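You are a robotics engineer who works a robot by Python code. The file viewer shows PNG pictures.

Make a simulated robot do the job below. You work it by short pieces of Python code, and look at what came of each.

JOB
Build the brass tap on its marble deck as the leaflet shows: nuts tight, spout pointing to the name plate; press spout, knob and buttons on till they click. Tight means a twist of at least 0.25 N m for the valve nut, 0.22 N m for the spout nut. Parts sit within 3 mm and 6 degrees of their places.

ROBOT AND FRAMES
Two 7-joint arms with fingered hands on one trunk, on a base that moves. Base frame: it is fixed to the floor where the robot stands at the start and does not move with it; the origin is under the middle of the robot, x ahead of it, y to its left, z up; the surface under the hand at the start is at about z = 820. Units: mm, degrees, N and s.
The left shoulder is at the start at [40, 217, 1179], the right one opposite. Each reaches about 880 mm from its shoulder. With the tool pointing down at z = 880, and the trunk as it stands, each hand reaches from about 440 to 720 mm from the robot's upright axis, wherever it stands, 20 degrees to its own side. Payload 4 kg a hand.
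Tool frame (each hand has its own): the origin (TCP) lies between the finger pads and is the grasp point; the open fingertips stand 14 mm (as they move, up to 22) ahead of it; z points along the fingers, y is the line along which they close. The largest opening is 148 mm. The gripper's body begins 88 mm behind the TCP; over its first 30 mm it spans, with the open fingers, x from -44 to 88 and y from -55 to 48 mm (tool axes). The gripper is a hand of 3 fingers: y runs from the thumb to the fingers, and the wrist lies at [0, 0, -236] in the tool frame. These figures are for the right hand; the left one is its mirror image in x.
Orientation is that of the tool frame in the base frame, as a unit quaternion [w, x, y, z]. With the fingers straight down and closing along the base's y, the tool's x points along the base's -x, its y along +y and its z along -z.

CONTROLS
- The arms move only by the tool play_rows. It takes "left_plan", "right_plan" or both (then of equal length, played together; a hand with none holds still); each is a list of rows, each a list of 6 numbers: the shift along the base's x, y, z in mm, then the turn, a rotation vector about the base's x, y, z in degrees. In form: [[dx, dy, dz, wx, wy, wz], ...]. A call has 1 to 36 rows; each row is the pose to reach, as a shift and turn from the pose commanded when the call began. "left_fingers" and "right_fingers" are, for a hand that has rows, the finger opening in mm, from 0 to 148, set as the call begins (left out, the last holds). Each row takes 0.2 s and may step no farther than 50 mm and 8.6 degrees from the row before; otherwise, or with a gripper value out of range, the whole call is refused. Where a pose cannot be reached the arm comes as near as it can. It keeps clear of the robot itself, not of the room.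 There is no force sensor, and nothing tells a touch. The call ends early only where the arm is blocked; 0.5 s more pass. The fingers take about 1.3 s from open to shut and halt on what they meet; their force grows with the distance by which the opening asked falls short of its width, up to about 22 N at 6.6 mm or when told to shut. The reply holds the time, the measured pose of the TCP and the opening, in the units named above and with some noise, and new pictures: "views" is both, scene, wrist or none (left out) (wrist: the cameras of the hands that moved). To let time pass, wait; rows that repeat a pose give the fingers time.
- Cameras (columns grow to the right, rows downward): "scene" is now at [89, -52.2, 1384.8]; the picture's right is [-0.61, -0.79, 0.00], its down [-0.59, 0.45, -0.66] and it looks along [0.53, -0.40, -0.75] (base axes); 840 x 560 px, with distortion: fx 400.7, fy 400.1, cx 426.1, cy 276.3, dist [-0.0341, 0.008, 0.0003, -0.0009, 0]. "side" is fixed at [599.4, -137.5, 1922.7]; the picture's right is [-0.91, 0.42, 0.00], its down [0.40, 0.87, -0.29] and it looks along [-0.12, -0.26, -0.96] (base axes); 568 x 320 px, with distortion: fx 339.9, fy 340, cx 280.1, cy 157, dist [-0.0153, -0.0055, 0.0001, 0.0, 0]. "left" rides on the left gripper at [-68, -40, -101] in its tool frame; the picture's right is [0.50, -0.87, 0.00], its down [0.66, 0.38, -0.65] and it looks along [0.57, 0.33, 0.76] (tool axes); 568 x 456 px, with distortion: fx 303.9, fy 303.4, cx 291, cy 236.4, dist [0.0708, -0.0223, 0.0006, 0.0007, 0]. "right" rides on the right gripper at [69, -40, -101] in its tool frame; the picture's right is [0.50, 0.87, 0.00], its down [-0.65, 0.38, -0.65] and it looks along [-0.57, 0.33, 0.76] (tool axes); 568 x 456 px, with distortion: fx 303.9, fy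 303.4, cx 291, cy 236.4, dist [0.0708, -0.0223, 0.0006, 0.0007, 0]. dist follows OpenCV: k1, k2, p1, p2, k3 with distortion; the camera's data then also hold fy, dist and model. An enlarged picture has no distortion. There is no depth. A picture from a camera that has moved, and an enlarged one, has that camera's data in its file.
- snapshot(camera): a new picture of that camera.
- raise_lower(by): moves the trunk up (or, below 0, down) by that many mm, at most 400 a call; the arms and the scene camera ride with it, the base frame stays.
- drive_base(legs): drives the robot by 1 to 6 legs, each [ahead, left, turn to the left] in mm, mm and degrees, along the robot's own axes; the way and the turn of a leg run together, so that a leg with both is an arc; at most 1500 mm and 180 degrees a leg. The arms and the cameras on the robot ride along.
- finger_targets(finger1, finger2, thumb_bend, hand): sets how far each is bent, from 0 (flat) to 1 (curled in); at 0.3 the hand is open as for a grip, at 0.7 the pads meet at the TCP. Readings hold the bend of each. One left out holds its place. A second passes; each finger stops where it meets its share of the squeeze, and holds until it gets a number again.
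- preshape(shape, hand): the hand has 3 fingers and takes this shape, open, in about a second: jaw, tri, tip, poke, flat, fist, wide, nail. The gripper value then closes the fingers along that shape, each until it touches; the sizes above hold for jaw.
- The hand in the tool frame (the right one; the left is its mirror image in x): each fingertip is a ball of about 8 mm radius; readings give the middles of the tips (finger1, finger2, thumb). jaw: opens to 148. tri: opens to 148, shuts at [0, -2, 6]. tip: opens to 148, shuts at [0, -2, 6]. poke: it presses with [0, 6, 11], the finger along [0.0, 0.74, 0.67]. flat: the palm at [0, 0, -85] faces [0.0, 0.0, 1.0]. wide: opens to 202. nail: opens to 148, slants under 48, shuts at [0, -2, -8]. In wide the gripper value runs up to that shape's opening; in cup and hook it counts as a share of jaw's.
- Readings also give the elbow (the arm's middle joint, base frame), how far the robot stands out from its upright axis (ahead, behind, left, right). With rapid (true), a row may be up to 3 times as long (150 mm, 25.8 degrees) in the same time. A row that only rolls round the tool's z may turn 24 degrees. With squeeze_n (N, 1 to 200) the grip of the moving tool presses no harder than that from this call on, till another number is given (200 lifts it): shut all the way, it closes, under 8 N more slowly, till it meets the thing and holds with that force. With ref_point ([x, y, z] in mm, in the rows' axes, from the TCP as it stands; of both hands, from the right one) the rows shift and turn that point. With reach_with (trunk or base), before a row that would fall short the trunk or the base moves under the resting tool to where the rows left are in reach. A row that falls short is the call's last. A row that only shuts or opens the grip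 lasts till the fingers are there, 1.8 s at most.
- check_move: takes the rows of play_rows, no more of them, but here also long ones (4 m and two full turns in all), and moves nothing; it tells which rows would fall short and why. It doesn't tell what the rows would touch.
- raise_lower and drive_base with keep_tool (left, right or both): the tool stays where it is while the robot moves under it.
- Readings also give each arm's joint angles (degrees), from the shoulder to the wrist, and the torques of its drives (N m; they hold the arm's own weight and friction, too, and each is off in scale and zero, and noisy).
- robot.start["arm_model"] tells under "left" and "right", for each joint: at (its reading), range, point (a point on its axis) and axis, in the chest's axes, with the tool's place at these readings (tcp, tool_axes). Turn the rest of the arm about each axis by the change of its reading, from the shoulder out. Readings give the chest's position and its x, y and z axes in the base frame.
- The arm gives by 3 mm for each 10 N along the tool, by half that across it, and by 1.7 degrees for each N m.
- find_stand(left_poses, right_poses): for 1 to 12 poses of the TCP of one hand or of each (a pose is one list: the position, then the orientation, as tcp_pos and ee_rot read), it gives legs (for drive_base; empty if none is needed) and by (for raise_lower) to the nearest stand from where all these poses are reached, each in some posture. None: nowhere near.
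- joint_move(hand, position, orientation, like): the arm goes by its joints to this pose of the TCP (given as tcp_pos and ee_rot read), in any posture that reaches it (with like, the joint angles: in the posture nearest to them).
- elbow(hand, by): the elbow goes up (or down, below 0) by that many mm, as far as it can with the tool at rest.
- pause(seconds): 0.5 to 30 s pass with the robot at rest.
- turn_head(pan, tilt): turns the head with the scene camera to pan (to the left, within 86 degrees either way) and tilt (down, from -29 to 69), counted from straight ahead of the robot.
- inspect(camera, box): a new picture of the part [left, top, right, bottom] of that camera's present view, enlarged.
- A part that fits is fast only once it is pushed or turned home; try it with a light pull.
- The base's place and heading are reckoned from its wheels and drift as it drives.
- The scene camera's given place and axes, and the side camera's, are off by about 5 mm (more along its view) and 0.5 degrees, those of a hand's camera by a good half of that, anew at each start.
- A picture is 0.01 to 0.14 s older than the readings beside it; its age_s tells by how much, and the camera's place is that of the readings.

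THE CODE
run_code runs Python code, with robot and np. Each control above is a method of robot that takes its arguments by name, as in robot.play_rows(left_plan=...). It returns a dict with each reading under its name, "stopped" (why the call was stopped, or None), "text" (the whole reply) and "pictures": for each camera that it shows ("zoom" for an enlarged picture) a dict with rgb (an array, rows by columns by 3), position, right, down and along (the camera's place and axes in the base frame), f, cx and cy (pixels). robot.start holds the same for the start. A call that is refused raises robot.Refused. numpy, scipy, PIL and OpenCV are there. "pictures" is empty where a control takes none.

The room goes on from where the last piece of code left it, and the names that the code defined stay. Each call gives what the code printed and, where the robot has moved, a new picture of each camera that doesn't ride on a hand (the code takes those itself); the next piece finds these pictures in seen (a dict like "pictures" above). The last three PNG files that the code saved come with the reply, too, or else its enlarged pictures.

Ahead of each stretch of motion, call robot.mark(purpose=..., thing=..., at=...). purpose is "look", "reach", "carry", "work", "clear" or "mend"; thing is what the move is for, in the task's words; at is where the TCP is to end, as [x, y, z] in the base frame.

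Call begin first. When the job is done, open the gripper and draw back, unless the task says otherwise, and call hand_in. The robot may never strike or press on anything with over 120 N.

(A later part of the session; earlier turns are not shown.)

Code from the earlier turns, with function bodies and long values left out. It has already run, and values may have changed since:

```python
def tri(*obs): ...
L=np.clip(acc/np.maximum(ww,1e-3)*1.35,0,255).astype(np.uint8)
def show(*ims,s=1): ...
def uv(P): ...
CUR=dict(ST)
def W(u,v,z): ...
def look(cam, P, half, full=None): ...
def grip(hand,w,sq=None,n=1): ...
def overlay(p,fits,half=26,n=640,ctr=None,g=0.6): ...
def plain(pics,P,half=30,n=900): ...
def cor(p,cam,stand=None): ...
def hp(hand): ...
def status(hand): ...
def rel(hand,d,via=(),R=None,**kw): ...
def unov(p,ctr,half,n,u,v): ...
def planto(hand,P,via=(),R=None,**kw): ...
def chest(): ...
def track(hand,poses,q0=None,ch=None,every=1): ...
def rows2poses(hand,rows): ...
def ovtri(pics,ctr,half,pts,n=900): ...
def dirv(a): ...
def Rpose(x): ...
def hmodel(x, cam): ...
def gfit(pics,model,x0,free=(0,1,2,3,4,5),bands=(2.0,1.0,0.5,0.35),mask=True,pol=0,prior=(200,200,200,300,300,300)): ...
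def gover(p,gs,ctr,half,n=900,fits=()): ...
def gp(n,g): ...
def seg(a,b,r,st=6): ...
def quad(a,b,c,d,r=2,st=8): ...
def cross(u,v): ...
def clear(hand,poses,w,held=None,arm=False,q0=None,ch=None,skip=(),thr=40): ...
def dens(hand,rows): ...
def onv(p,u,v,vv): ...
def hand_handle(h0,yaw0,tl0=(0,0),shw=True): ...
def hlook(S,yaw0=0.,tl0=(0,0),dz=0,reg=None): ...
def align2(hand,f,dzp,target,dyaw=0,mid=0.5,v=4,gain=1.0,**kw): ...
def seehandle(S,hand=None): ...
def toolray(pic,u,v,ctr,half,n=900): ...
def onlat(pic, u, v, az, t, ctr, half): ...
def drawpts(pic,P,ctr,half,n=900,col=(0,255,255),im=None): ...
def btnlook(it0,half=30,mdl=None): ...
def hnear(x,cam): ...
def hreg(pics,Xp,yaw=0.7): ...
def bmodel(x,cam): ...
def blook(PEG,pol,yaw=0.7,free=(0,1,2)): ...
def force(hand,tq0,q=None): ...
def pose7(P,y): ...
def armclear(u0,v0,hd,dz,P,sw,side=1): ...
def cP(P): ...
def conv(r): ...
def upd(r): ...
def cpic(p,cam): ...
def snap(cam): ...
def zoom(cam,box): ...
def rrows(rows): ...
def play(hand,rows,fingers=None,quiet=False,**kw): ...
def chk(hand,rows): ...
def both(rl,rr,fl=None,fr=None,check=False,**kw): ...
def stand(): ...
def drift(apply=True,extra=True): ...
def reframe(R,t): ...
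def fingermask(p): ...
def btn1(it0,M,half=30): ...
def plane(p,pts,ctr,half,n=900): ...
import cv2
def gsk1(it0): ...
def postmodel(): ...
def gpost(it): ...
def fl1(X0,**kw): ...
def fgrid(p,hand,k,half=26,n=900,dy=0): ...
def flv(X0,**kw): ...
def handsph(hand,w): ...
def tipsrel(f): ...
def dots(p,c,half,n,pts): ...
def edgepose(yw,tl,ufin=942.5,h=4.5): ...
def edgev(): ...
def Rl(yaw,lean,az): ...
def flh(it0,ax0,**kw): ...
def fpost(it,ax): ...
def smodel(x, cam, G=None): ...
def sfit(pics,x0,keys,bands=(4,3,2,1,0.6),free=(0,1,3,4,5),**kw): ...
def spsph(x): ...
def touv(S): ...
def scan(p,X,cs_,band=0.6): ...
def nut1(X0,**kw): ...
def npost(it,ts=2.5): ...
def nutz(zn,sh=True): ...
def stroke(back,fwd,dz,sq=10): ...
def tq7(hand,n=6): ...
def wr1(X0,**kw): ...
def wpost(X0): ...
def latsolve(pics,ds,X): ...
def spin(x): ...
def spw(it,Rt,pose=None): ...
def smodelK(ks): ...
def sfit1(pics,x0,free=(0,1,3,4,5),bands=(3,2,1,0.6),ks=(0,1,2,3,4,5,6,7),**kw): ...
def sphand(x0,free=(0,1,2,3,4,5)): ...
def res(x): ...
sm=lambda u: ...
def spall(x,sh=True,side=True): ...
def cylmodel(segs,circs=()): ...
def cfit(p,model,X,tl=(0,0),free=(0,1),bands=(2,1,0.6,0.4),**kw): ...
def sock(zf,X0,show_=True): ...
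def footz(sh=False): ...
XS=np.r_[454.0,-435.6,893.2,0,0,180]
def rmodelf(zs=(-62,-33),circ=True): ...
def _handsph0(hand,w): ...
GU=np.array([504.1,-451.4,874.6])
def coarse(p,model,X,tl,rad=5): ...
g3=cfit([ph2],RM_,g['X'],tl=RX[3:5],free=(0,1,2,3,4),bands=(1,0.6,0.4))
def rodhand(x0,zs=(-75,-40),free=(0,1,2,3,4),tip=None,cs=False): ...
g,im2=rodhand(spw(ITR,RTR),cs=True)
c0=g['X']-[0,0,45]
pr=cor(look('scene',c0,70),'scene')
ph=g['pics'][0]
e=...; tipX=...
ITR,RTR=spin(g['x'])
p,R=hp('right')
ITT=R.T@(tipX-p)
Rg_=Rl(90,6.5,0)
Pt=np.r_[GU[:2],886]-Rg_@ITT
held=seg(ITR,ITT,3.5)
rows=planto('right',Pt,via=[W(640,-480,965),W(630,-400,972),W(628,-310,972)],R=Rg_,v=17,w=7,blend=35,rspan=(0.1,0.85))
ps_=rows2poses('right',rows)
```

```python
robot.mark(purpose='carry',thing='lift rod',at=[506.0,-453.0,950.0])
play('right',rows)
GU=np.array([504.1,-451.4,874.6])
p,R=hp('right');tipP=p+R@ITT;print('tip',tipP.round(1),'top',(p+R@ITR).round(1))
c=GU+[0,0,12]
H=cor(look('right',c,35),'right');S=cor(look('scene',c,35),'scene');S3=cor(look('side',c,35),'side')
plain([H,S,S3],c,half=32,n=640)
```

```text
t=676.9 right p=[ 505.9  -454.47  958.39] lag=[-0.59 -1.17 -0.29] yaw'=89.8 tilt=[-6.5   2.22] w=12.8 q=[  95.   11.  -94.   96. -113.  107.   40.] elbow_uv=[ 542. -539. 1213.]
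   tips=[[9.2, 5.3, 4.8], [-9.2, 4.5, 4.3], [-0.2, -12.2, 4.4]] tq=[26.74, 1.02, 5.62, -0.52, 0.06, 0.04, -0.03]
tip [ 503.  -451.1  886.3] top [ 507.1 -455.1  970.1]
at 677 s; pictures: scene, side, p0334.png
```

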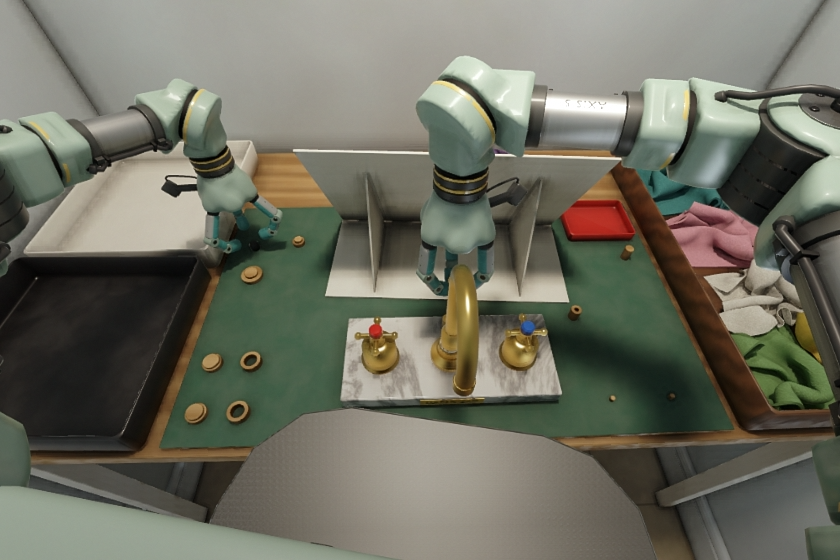

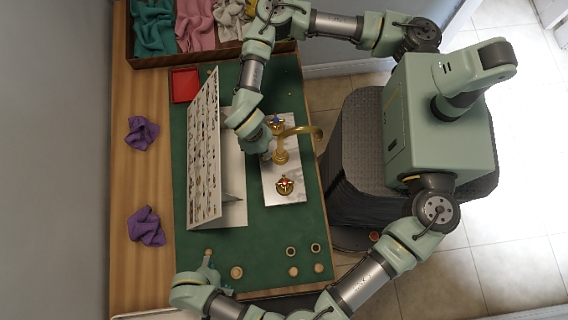

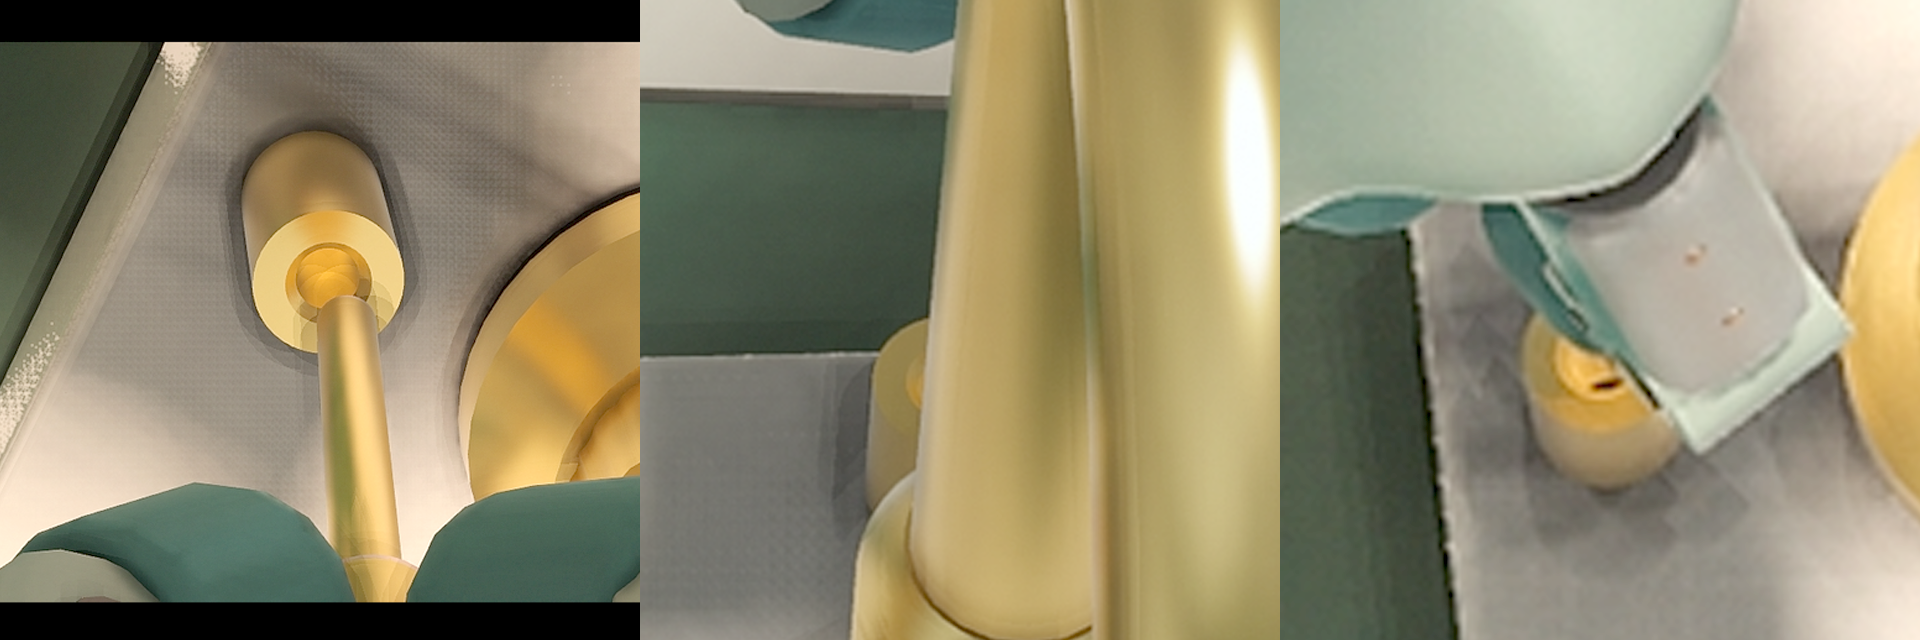

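```python
x0=spw(ITR,RTR);print(x0)
g,im=rodhand(x0,zs=(-80,-40),tip=-84.2,cs=True);show(im)
```

```text
[ 507.09 -455.1   970.11    2.37   -1.47   89.72]
rod top [ 508.01 -455.48  970.39] tilt [ 4.28 -2.31] mad 0.05 in tool: top [  0.28  -0.87 -12.19] grip [ 0.05 -1.51  5.3 ] axis [-0.8 -2.1] [(0, 0, 12, 0.01), (0, 1, 24, -0.04), (0, 10, 12, 0.05), (0, 11, 20, -0.03), (0, 12, 29, -0.03), (0, 13, 25, -0.03)]
at 677 s; pictures: p0335.png
```

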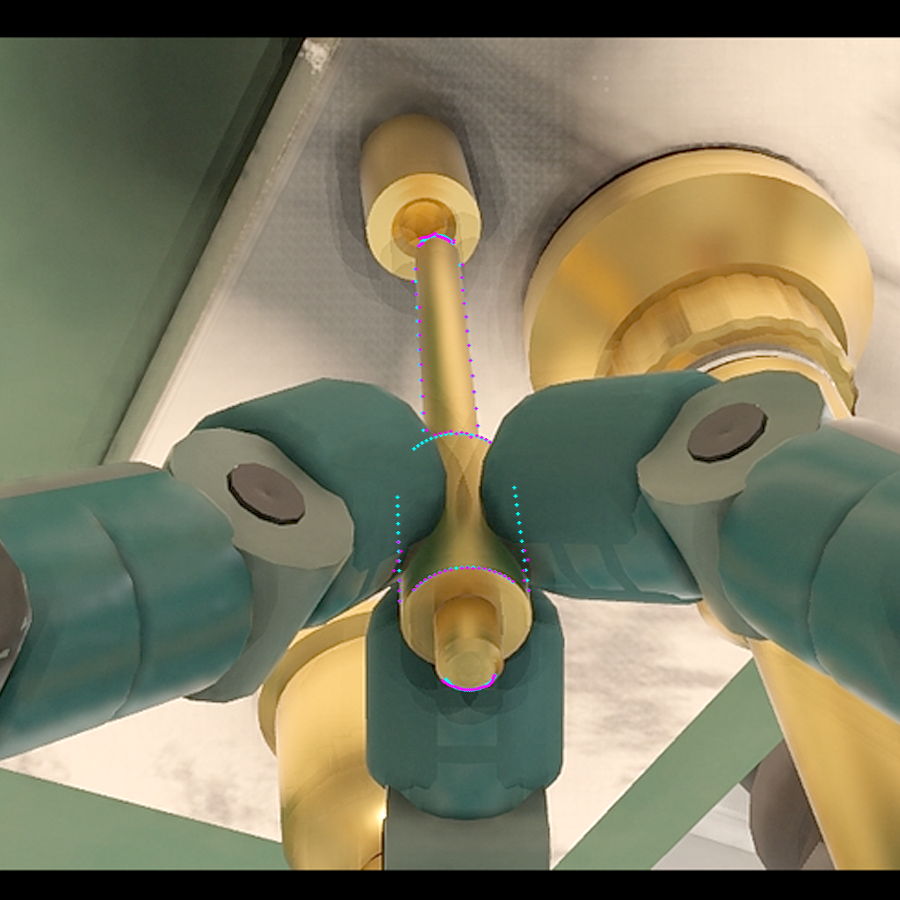

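```python
def rodguide(g0,half=26):
    x=g0['x'];tipP=x[:3]+Rpose(x)@[0,0,-84.2]
    ph=g0['pics'][0] if 'pics' in g0 else None
    return tipP,ph
print(g.keys())
tipP=g['x'][:3]+Rpose(g['x'])@[0,0,-84.2];print('tip',tipP.round(2))
Mg=cylmodel([(8.5,-17,-2)],[(8.5,0,-150,150),(4.8,0,-110,110),(8.5,-21.1,-60,60)])
for fr in [(0,1),(0,1,2)]:
    xg=coarse(H,Mg,GU,(0,0),rad=3.75)['x']
    gg=cfit([H],Mg,xg[:3],free=fr,bands=(1.5,1,0.6,0.4));print(fr,gg['X'].round(2),gg['mad'],gg['bias'])
    if fr==(0,1): gg0=gg
show(gover(H,[gg0,g],GU+[0,0,5],24,n=1000))
```

```text
dict_keys(['x', 'X', 'tl', 'yaw', 'mad', 'bias', 'GE', 'pics', 'model', 'circles'])
tip [ 501.73 -452.09  886.49]
(0, 1) [ 501.58 -449.14  874.6 ] 0.26695767785028746 [(0, 0, 24, -0.37), (0, 10, 47, -0.08), (0, 11, 45, 0.02), (0, 12, 25, -0.43)]
(0, 1, 2) [ 499.63 -444.43  863.62] 0.028274329695390846 [(0, 0, 24, -0.0), (0, 10, 61, -0.0), (0, 11, 45, 0.06), (0, 12, 25, -0.04)]
at 677 s; pictures: p0336.png
```

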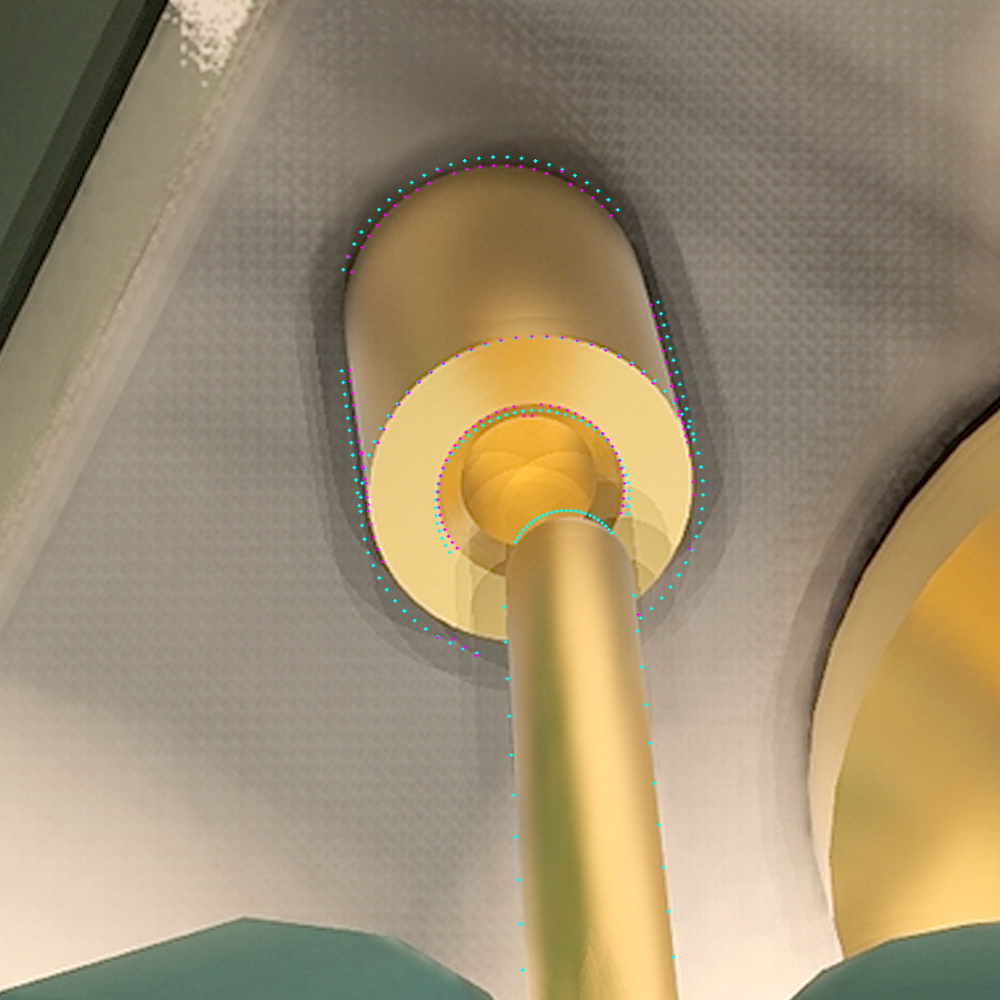

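```python
Mg=cylmodel([(8.0,-16,-2)],[(8.0,0,-150,150),(4.55,0,-110,110),(8.0,-20,-60,60)])
for fr in [(0,1),(0,1,2)]:
    gg=cfit([H],Mg,[501.5,-449,873.5],free=fr,bands=(1.5,1,0.6,0.4));print(fr,gg['X'].round(2),gg['mad'],gg['bias'])
    if fr==(0,1): gg0=gg
print('tip',tipP.round(2),'offset guide-tip',(gg0['X']-tipP).round(2), 'cam',H['position'].round(1))
print(type(L)); 
Li=L['rgb'] if isinstance(L,dict) else L
print(Li.shape); show(Li if Li.shape[1]<1900 else cv2.resize(Li,None,fx=1900/Li.shape[1],fy=1900/Li.shape[1]))
```

```text
(0, 1) [ 501.56 -449.17  873.5 ] 0.042961480872830485 [(0, 0, 24, 0.06), (0, 10, 61, 0.06), (0, 11, 45, 0.02), (0, 12, 25, -0.04)]
(0, 1, 2) [ 501.78 -449.71  874.76] 0.026524056046542413 [(0, 0, 24, 0.03), (0, 10, 61, 0.03), (0, 11, 45, 0.03), (0, 12, 25, -0.07)]
tip [ 501.73 -452.09  886.49] offset guide-tip [ -0.17   2.93 -12.99] cam [ 536.8 -535.3 1055.2]
<class 'numpy.ndarray'>
(1500, 2400, 3)
at 677 s; pictures: p0337.png
```

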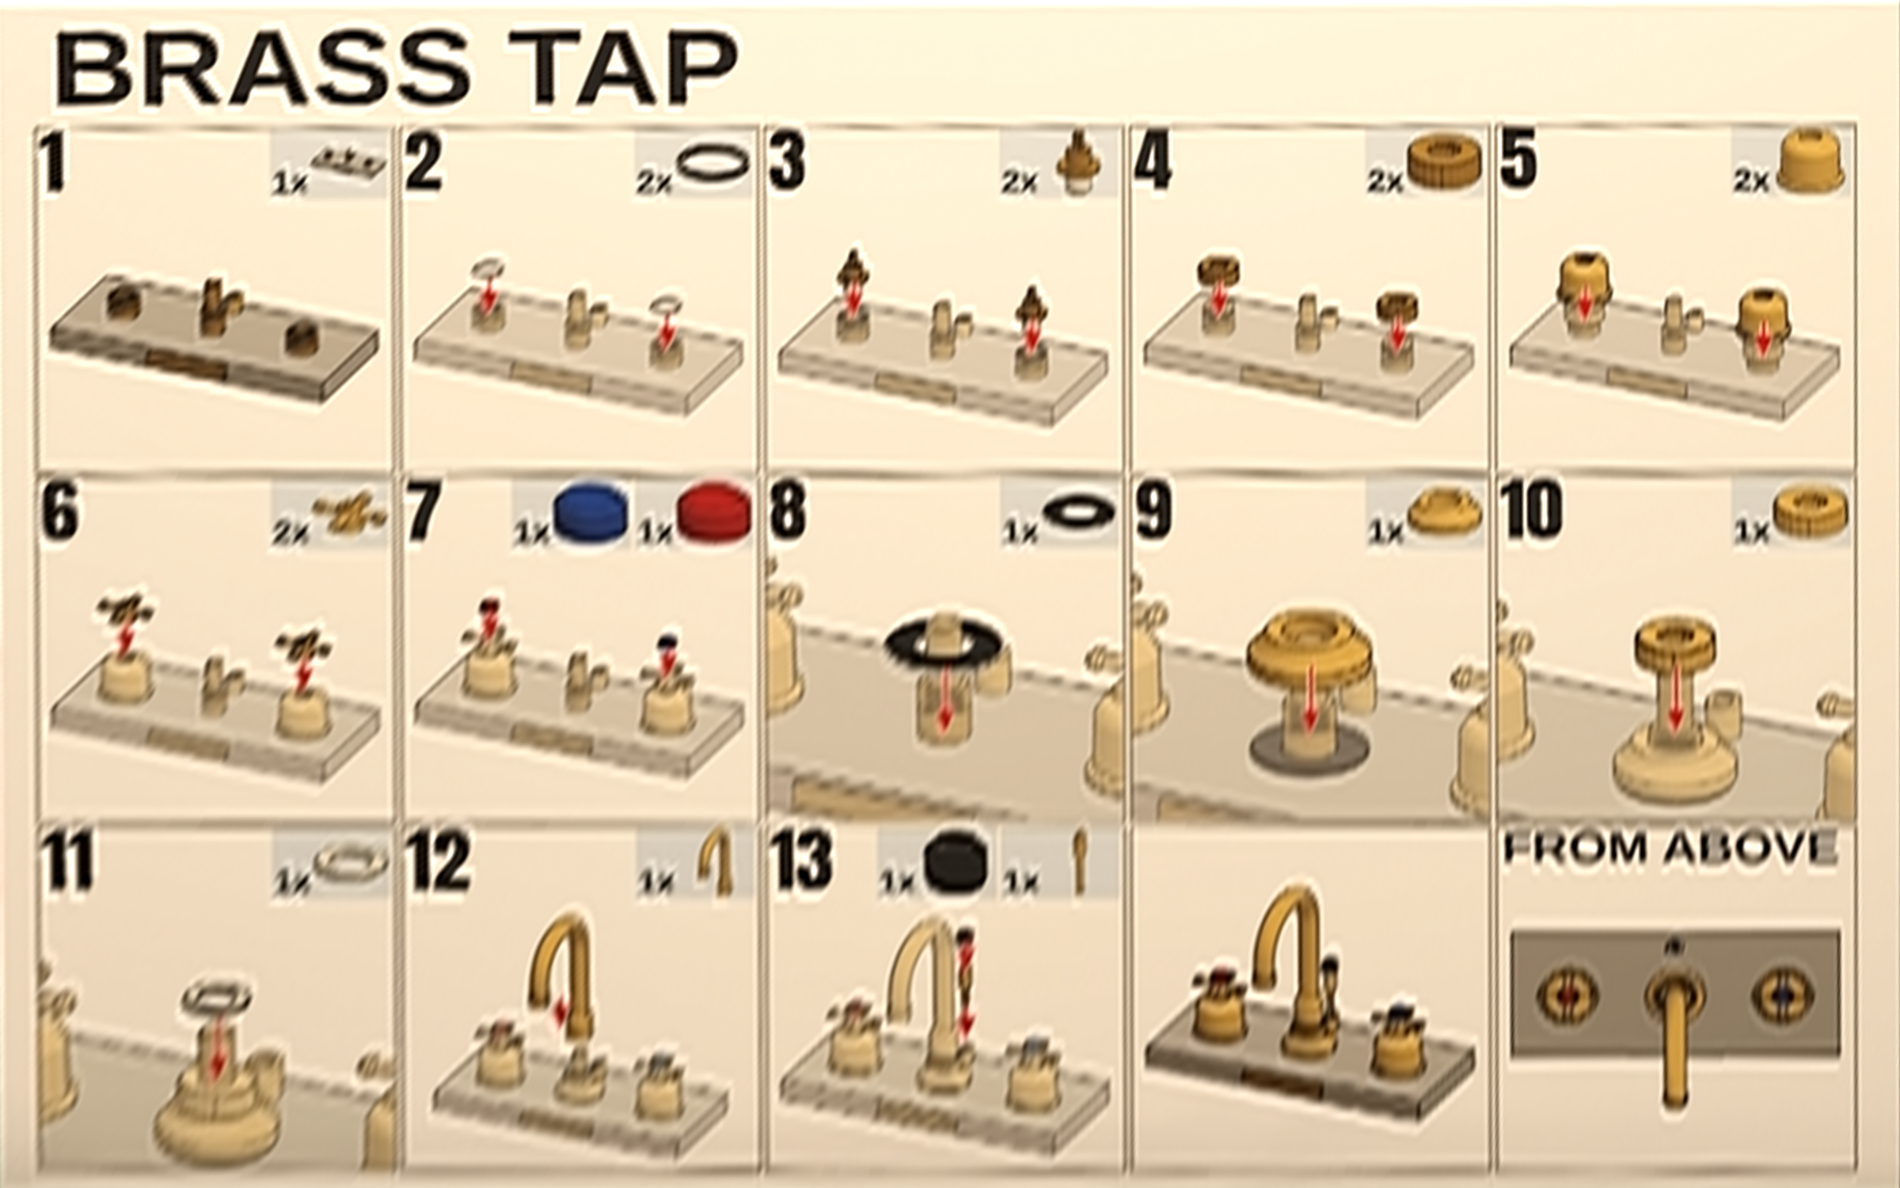

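```python
for ln in (4,5,5.5,6.5):
    for yw in (90,):
        R=Rl(yw,ln,0)
        print(ln,yw,end=' ');clear('right',[(np.array([GU[0],GU[1],z]),R) for z in (950,940,930,922)],13,skip=('rod',),thr=25)
        print('   open 26',end=' ');clear('right',[(np.array([GU[0],GU[1],z]),R) for z in (950,940,930,922)],26,skip=('rod',),thr=25)
print(uv(GU),uv(XS[:3]))
```

```text
4 90 {'post': (24.8, 3, [608, -293, 913]), 'spout': (2.2, 3, [594, -276, 1032])}
   open 26 {'post': (24.3, 3, [604, -298, 913]), 'spout': (2.2, 3, [594, -276, 1032])}
5 90 {'post': (24.6, 3, [607, -293, 913]), 'spout': (4.2, 3, [595, -276, 1032])}
   open 26 {'post': (24.2, 3, [604, -298, 914]), 'spout': (4.2, 3, [595, -276, 1032])}
5.5 90 {'post': (24.5, 3, [607, -293, 913]), 'spout': (5.1, 3, [596, -276, 1033])}
   open 26 {'post': (24.1, 3, [604, -298, 914]), 'spout': (5.1, 3, [596, -276, 1033])}
6.5 90 {'post': (24.4, 3, [607, -293, 914]), 'spout': (7.1, 3, [598, -276, 1033])}
   open 26 {'post': (24.0, 3, [604, -298, 914]), 'spout': (7.1, 3, [598, -276, 1033])}
[ 617.96 -275.69  874.6 ] [ 565.43 -275.96  893.2 ]
at 677 s; pictures: none, as the robot has not moved
```

```python
rel('right',[0.1,2.6,-9],v=5)
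def rg(g0,half=16):
    it,Rt=g0
    x0=spw(it,Rt);g,im=rodhand(x0,zs=(-76,-40),tip=-84.2,cs=False)
    c=GU+[0,0,6];H=cor(look('right',c,28),'right')
    xg=coarse(H,Mg,[502.5,-450,874],(0,0),rad=3.75)['x']
    gg=cfit([H],Mg,np.r_[xg[:2],874.0],free=(0,1),bands=(1.5,1,0.6,0.4))
    tipP=g['x'][:3]+Rpose(g['x'])@[0,0,-84.2]
    print('guide',gg['X'].round(2),'mad %.2f'%gg['mad'],'tip',tipP.round(2),'guide-tip',(gg['X']-tipP).round(2))
    return g,gg,H,im
IR=spin(g['x'])
```

```text
t=677.9 right p=[ 506.5 -451.6  949.1] lag=[-1.18 -0.07  0.01] yaw'=89.8 tilt=[-6.5   2.08] w=12.8 q=[  94.   11.  -94.   96. -114.  106.   41.] elbow_uv=[ 542. -536. 1205.]
   tips=[[9.2, 5.3, 4.8], [-9.2, 4.5, 4.3], [-0.2, -12.2, 4.4]] tq=[25.87, 0.95, 5.74, -0.41, -0.03, -0.03, 0.0]
at 678 s; pictures: scene, side
```

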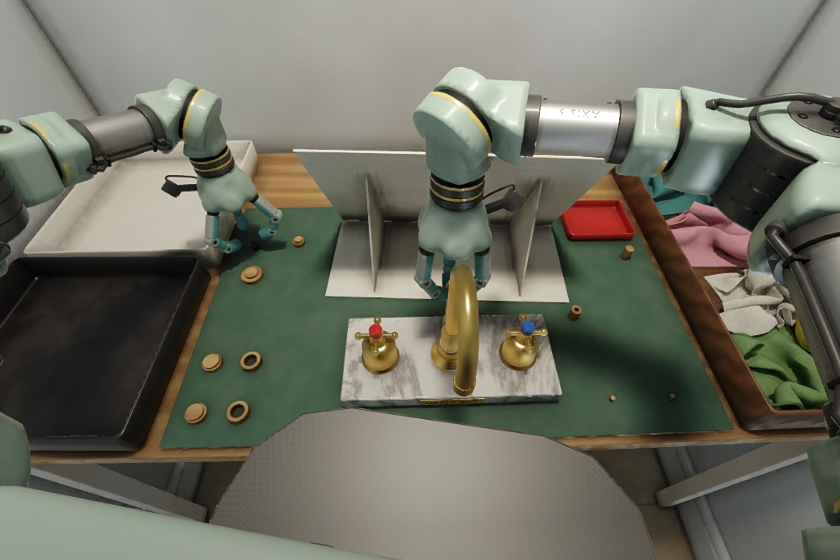

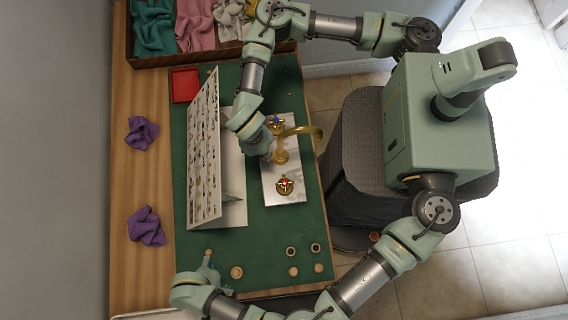

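```python
x0=g['x'].copy();x0[:3]+=np.array([506.5,-451.6,949.1])-np.array([505.9,-454.47,958.39]);IR=spin(x0)
g,gg,H,im=rg(IR);IR=spin(g['x'])
S3=cor(look('side',GU,30),'side');S=cor(look('scene',GU,30),'scene')
show(np.hstack([overlay(H,[],ctr=gg['X'],half=16,n=640),overlay(S,[],ctr=GU,half=22,n=640),overlay(S3,[],ctr=GU,half=22,n=640)]))
```

```text
rod top [ 508.69 -452.96  961.46] tilt [ 4.46 -2.94] mad 0.05 in tool: top [  0.63  -1.01 -12.57] grip [ 0.19 -1.53  4.92] axis [-1.4 -1.7] [(0, 0, 13, 0.04), (0, 1, 24, -0.03), (0, 10, 12, 0.1), (0, 11, 18, -0.03), (0, 12, 29, 0.01), (0, 13, 25, 0.03)]
guide [ 502.41 -449.97  874.  ] mad 0.03 tip [ 502.14 -448.65  877.63] guide-tip [ 0.26 -1.32 -3.63]
at 678 s; pictures: p0338.png
```

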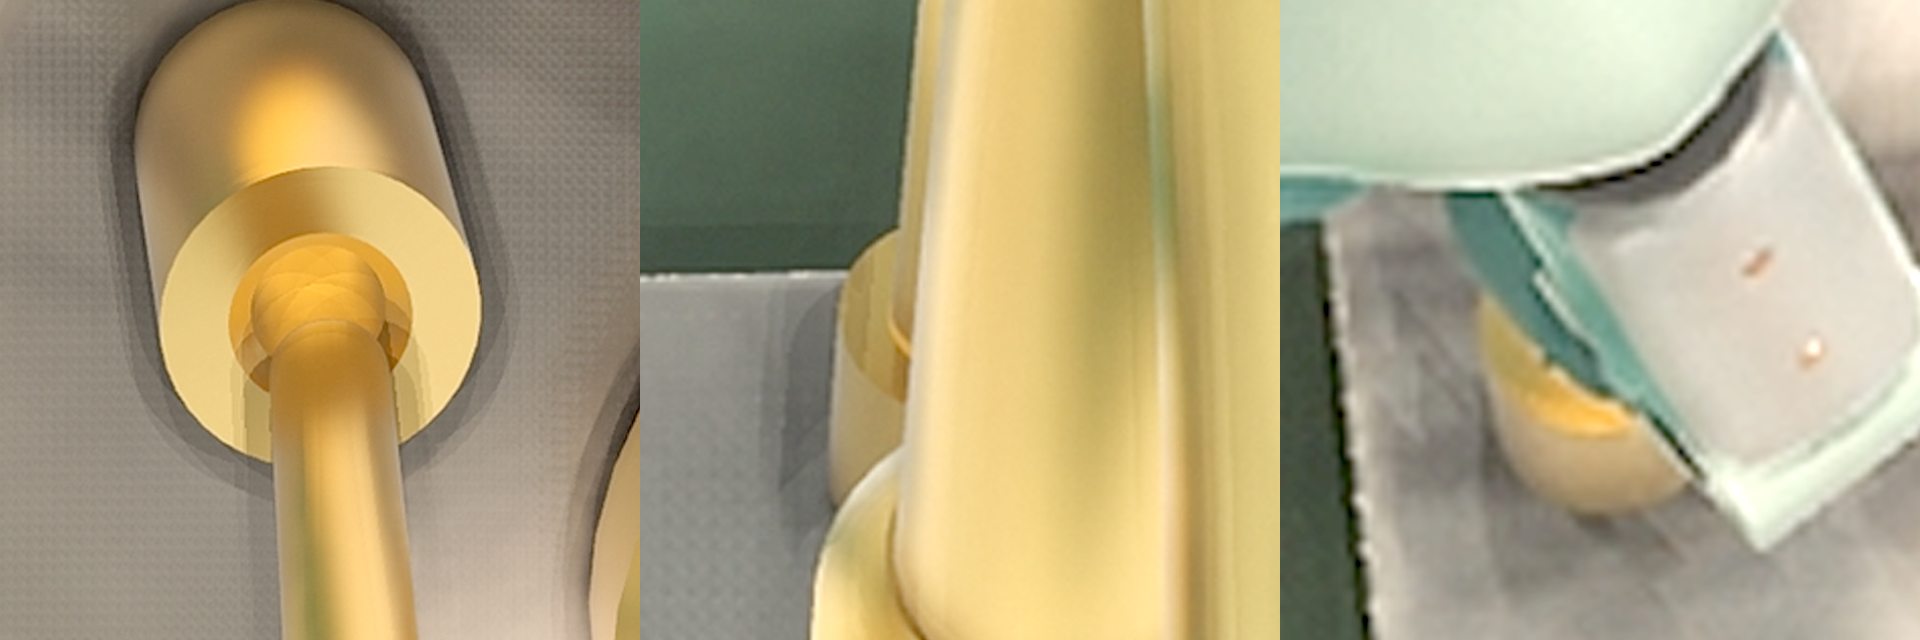

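```python
tq0=np.array(CUR['right_joint torques'])
d=W(0,-1.7,0)+np.array([0.3,0,0])
rws=np.array([np.r_[d*0.7+[0,0,-0.5],0,0,0],np.r_[d+[0,0,-1.5],0,0,0],np.r_[d+[0,0,-3.5],0,0,0],np.r_[d+[-0.1,0.1,-6],0,0,0],np.r_[d+[-0.3,0.2,-9],0,0,0]])
play('right',rws);print('F',force('right',tq0).round(1))
g,gg,H,im=rg(IR);IR=spin(g['x'])
S=cor(look('scene',GU,30),'scene')
show(np.hstack([overlay(H,[],ctr=gg['X'],half=16,n=640),overlay(S,[],ctr=GU,half=22,n=640),cv2.resize(im,(640,640))]))
```

```text
t=679.2 right p=[ 505.46 -453.79  939.39] lag=[-0.86 -0.65  0.61] yaw'=89.9 tilt=[-6.37  1.98] w=12.5 q=[  93.   11.  -95.   96. -115.  105.   42.] elbow_uv=[ 540. -540. 1201.]
   tips=[[8.1, 2.6, 3.1], [-5.9, 3.2, 3.1], [0.6, -9.5, 3.1]] tq=[25.65, 0.81, 5.57, -0.23, 0.09, 0.06, -0.01]
F [ 0.6 -0.1  0.3]
rod top [ 507.66 -455.18  951.97] tilt [ 4.1  -3.28] mad 0.07 in tool: top [  0.67  -1.04 -12.79] grip [ 0.08 -1.58  4.69] axis [-1.9 -1.8] [(0, 0, 7, 0.04), (0, 1, 23, -0.05), (0, 10, 8, 0.07), (0, 11, 21, -0.0), (0, 12, 29, 0.0), (0, 13, 25, 0.03)]
guide [ 502.18 -451.18  874.  ] mad 0.02 tip [ 501.63 -450.37  868.13] guide-tip [ 0.54 -0.82  5.87]
at 679 s; pictures: scene, side, p0339.png
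```

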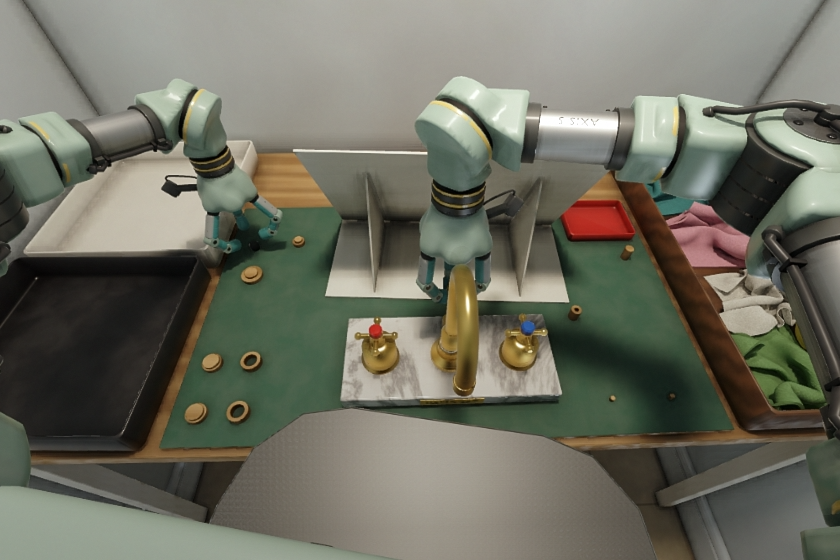

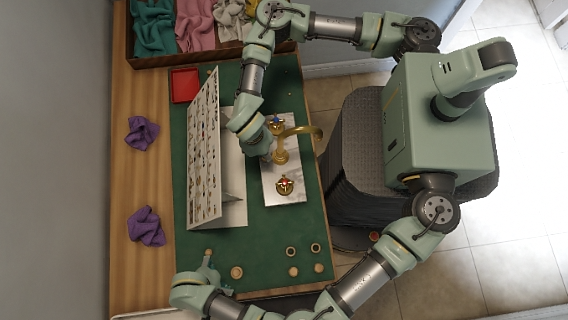

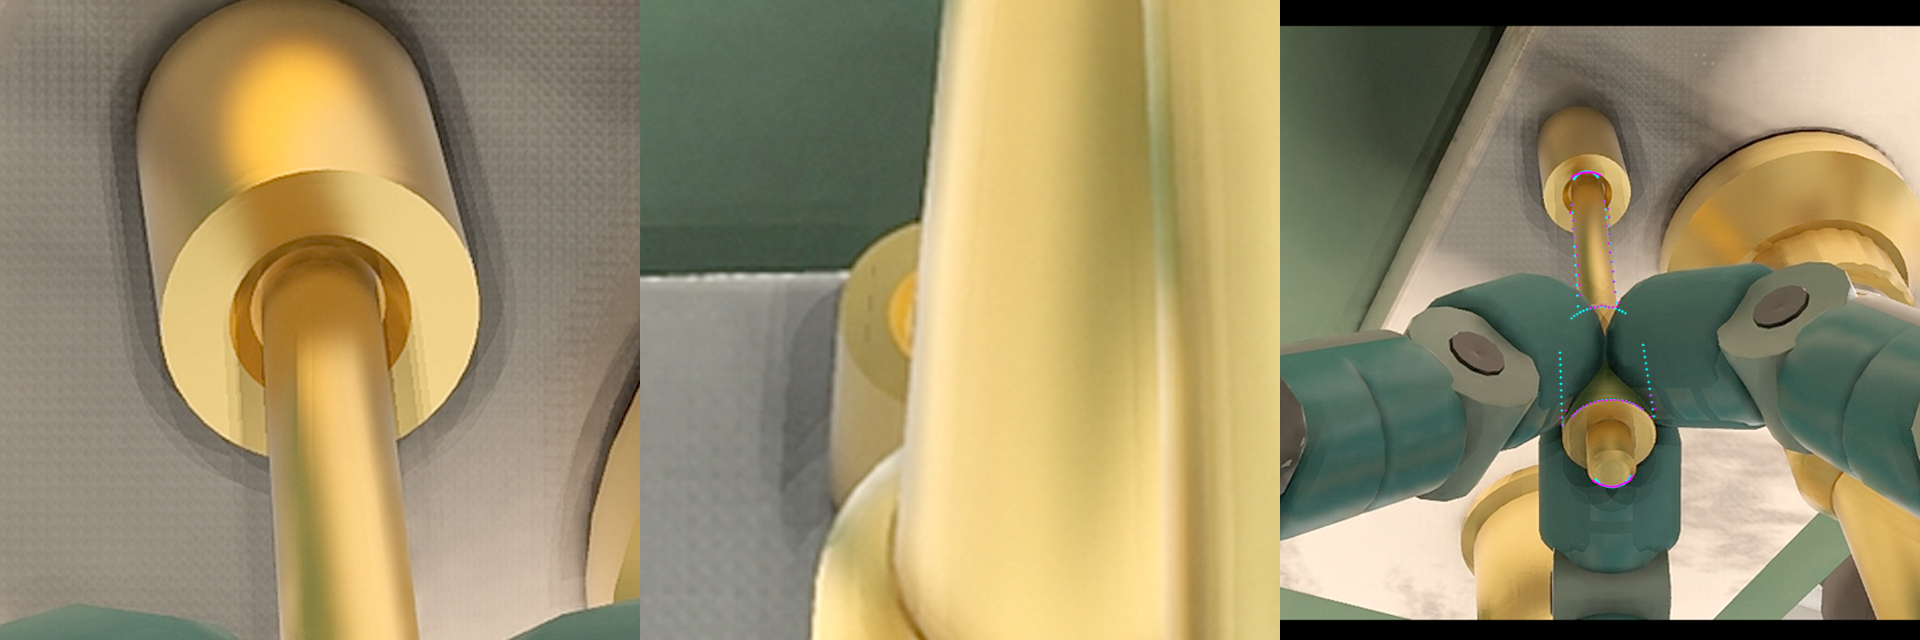

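```python
tq0=np.array(CUR['right_joint torques'])
d=np.array([-3.8,3.0,0])
rws=np.array([np.r_[d*a+[0,0,-z],0,0,0] for a,z in [(0.3,1.5),(0.6,4),(0.85,7),(1,10),(1,12.5)]])
play('right',rws);print('F',force('right',tq0).round(1))
def rg2(IR):
    it,Rt=IR;x0=spw(it,Rt);g,im=rodhand(x0,zs=(-60,-40),tip=None,cs=True)
    c=GU+[0,0,6];H=cor(look('right',c,28),'right')
    xg=coarse(H,Mg,[502.5,-450,874],(0,0),rad=3.75)['x']
    gg=cfit([H],Mg,np.r_[xg[:2],874.0],free=(0,1),bands=(1.5,1,0.6,0.4))
    tipP=g['x'][:3]+Rpose(g['x'])@[0,0,-84.2]
    print('guide',gg['X'].round(2),'mad %.2f'%gg['mad'],'tip',tipP.round(2),'guide-tip',(gg['X']-tipP).round(2))
    return g,gg,H,im
g,gg,H,im=rg2(IR);IR=spin(g['x'])
show(np.hstack([overlay(H,[],ctr=gg['X'],half=16,n=900),im]))
```

```text
t=680.6 right p=[ 501.19 -451.24  929.24] lag=[-1.86 -0.05  1.01] yaw'=89.8 tilt=[-6.37  2.16] w=12.5 q=[  92.   11.  -95.   97. -116.  104.   43.] elbow_uv=[ 543. -537. 1190.]
   tips=[[8.1, 2.6, 3.1], [-5.9, 3.2, 3.1], [-0.3, -10.1, 2.7]] tq=[25.24, -0.51, 5.41, -0.49, 0.18, 0.1, -0.05]
F [ 0.3 -0.5  0.7]
rod top [ 502.58 -452.42  942.32] tilt [ 6.32 -6.45] mad 0.06 in tool: top [  0.68  -0.13 -13.19] grip [-0.57  0.26  4.26] axis [-4.1  1.3] [(0, 0, 10, -0.03), (0, 1, 12, -0.02), (0, 10, 4, -0.0), (0, 11, 21, 0.02), (0, 12, 29, -0.0)]
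guide [ 501.04 -450.55  874.  ] mad 0.06 tip [ 493.33 -442.99  859.17] guide-tip [ 7.71 -7.56 14.83]
at 681 s; pictures: scene, side, p0340.png
```

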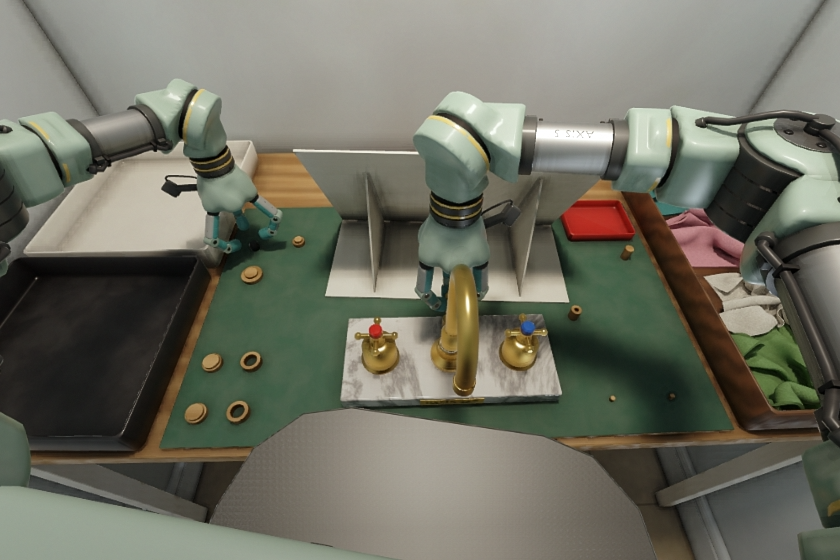

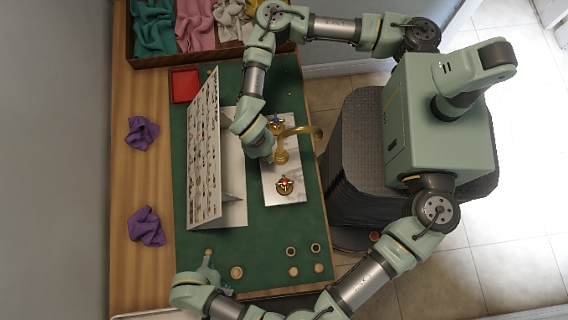

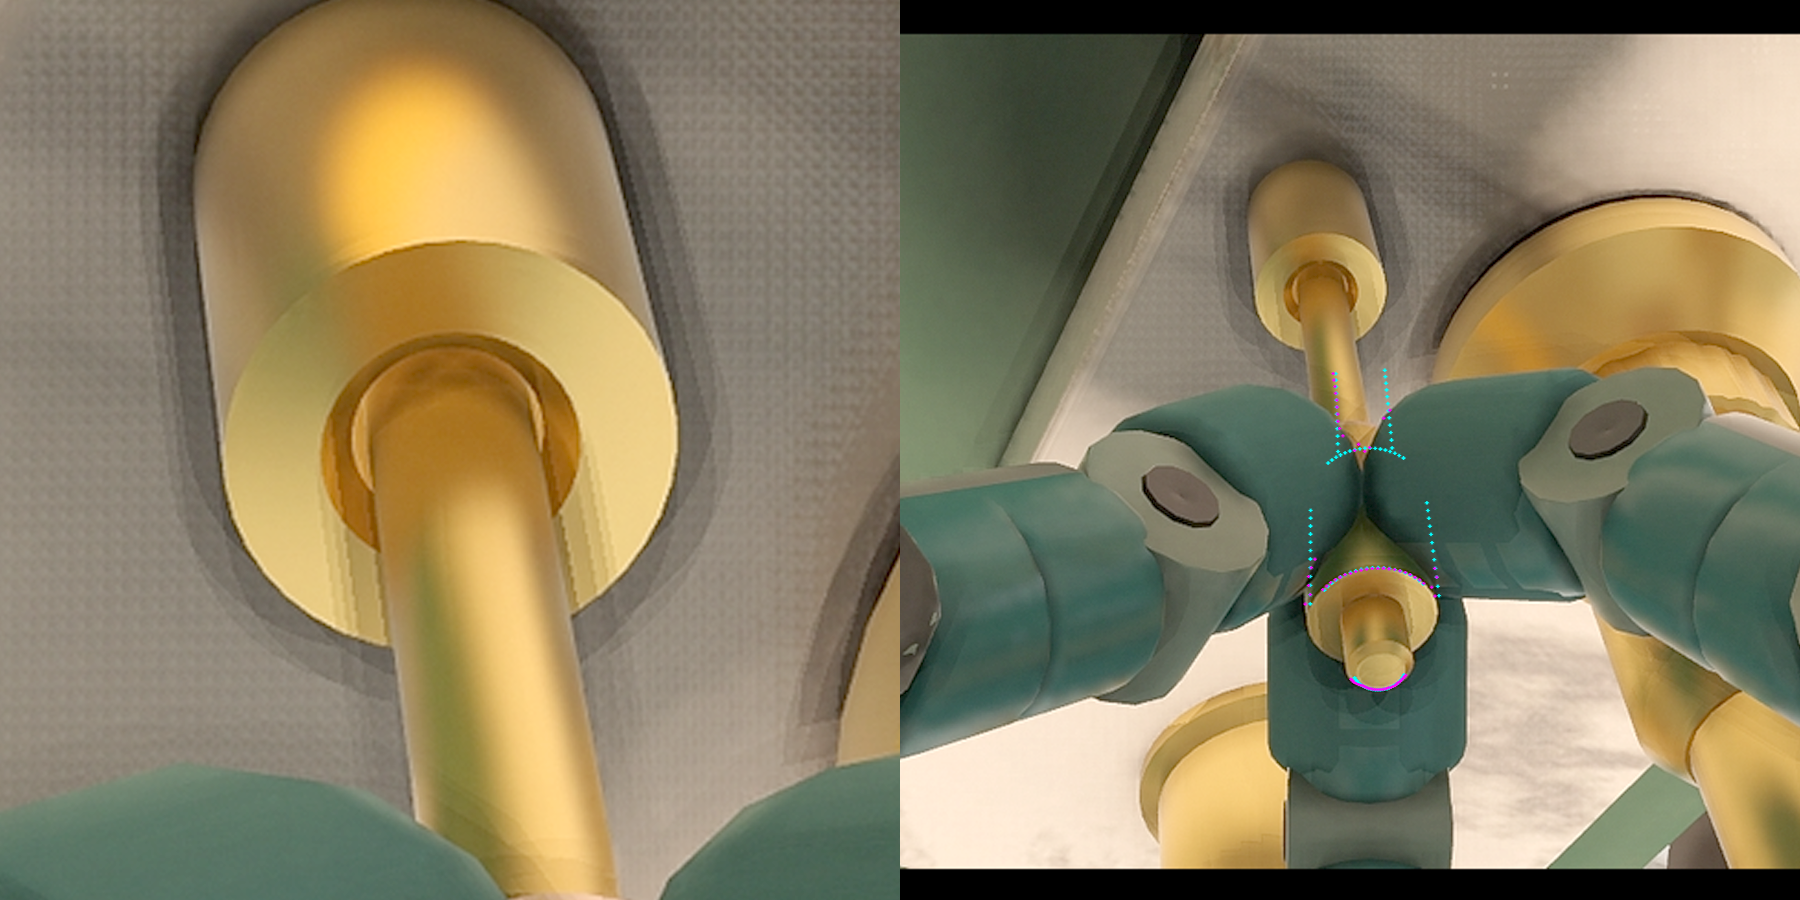

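```python
g,im=rodhand(np.array([501.6,-451.3,942.2,0.5,-0.7,0]),zs=(-60,-40),cs=True);IR=spin(g['x'])
tq0=np.array(CUR['right_joint torques'])
rel('right',[0,0,-6],v=2.5);print('F',force('right',tq0).round(1))
x0=spw(*IR);g,im2=rodhand(x0,zs=(-60,-40),cs=True);IR=spin(g['x'])
show(np.hstack([im,im2]))
```

```text
rod top [ 501.91 -451.03  941.12] tilt [0.61 0.06] mad 0.04 in tool: top [ -0.44   0.79 -11.88] grip [-0.34 -1.09  5.52] axis [ 0.3 -6.2] [(0, 0, 7, -0.03), (0, 1, 22, -0.04), (0, 10, 10, -0.0), (0, 11, 21, -0.0), (0, 12, 29, -0.0)]
t=681.5 right p=[ 501.24 -450.58  927.39] lag=[-1.56  1.05  5.21] yaw'=89.9 tilt=[-6.27  2.16] w=13.1 q=[  91.   11.  -96.   97. -116.  104.   43.] elbow_uv=[ 542. -540. 1189.]
   tips=[[8.5, 4.4, 2.9], [-5.9, 3.2, 3.1], [-0.9, -9.6, 2.7]] tq=[19.11, -0.55, 3.05, -0.16, -0.01, -0.08, -0.03]
F [-0.  -0.9 10.7]
rod top [ 501.63 -450.04  940.16] tilt [0.36 0.61] mad 0.03 in tool: top [ -0.66   1.27 -12.71] grip [-0.41 -0.7   4.68] axis [ 0.8 -6.5] [(0, 0, 9, 0.01), (0, 1, 21, 0.02), (0, 10, 9, -0.02), (0, 11, 21, 0.01), (0, 12, 29, -0.02)]
at 682 s; pictures: scene, side, p0341.png
```

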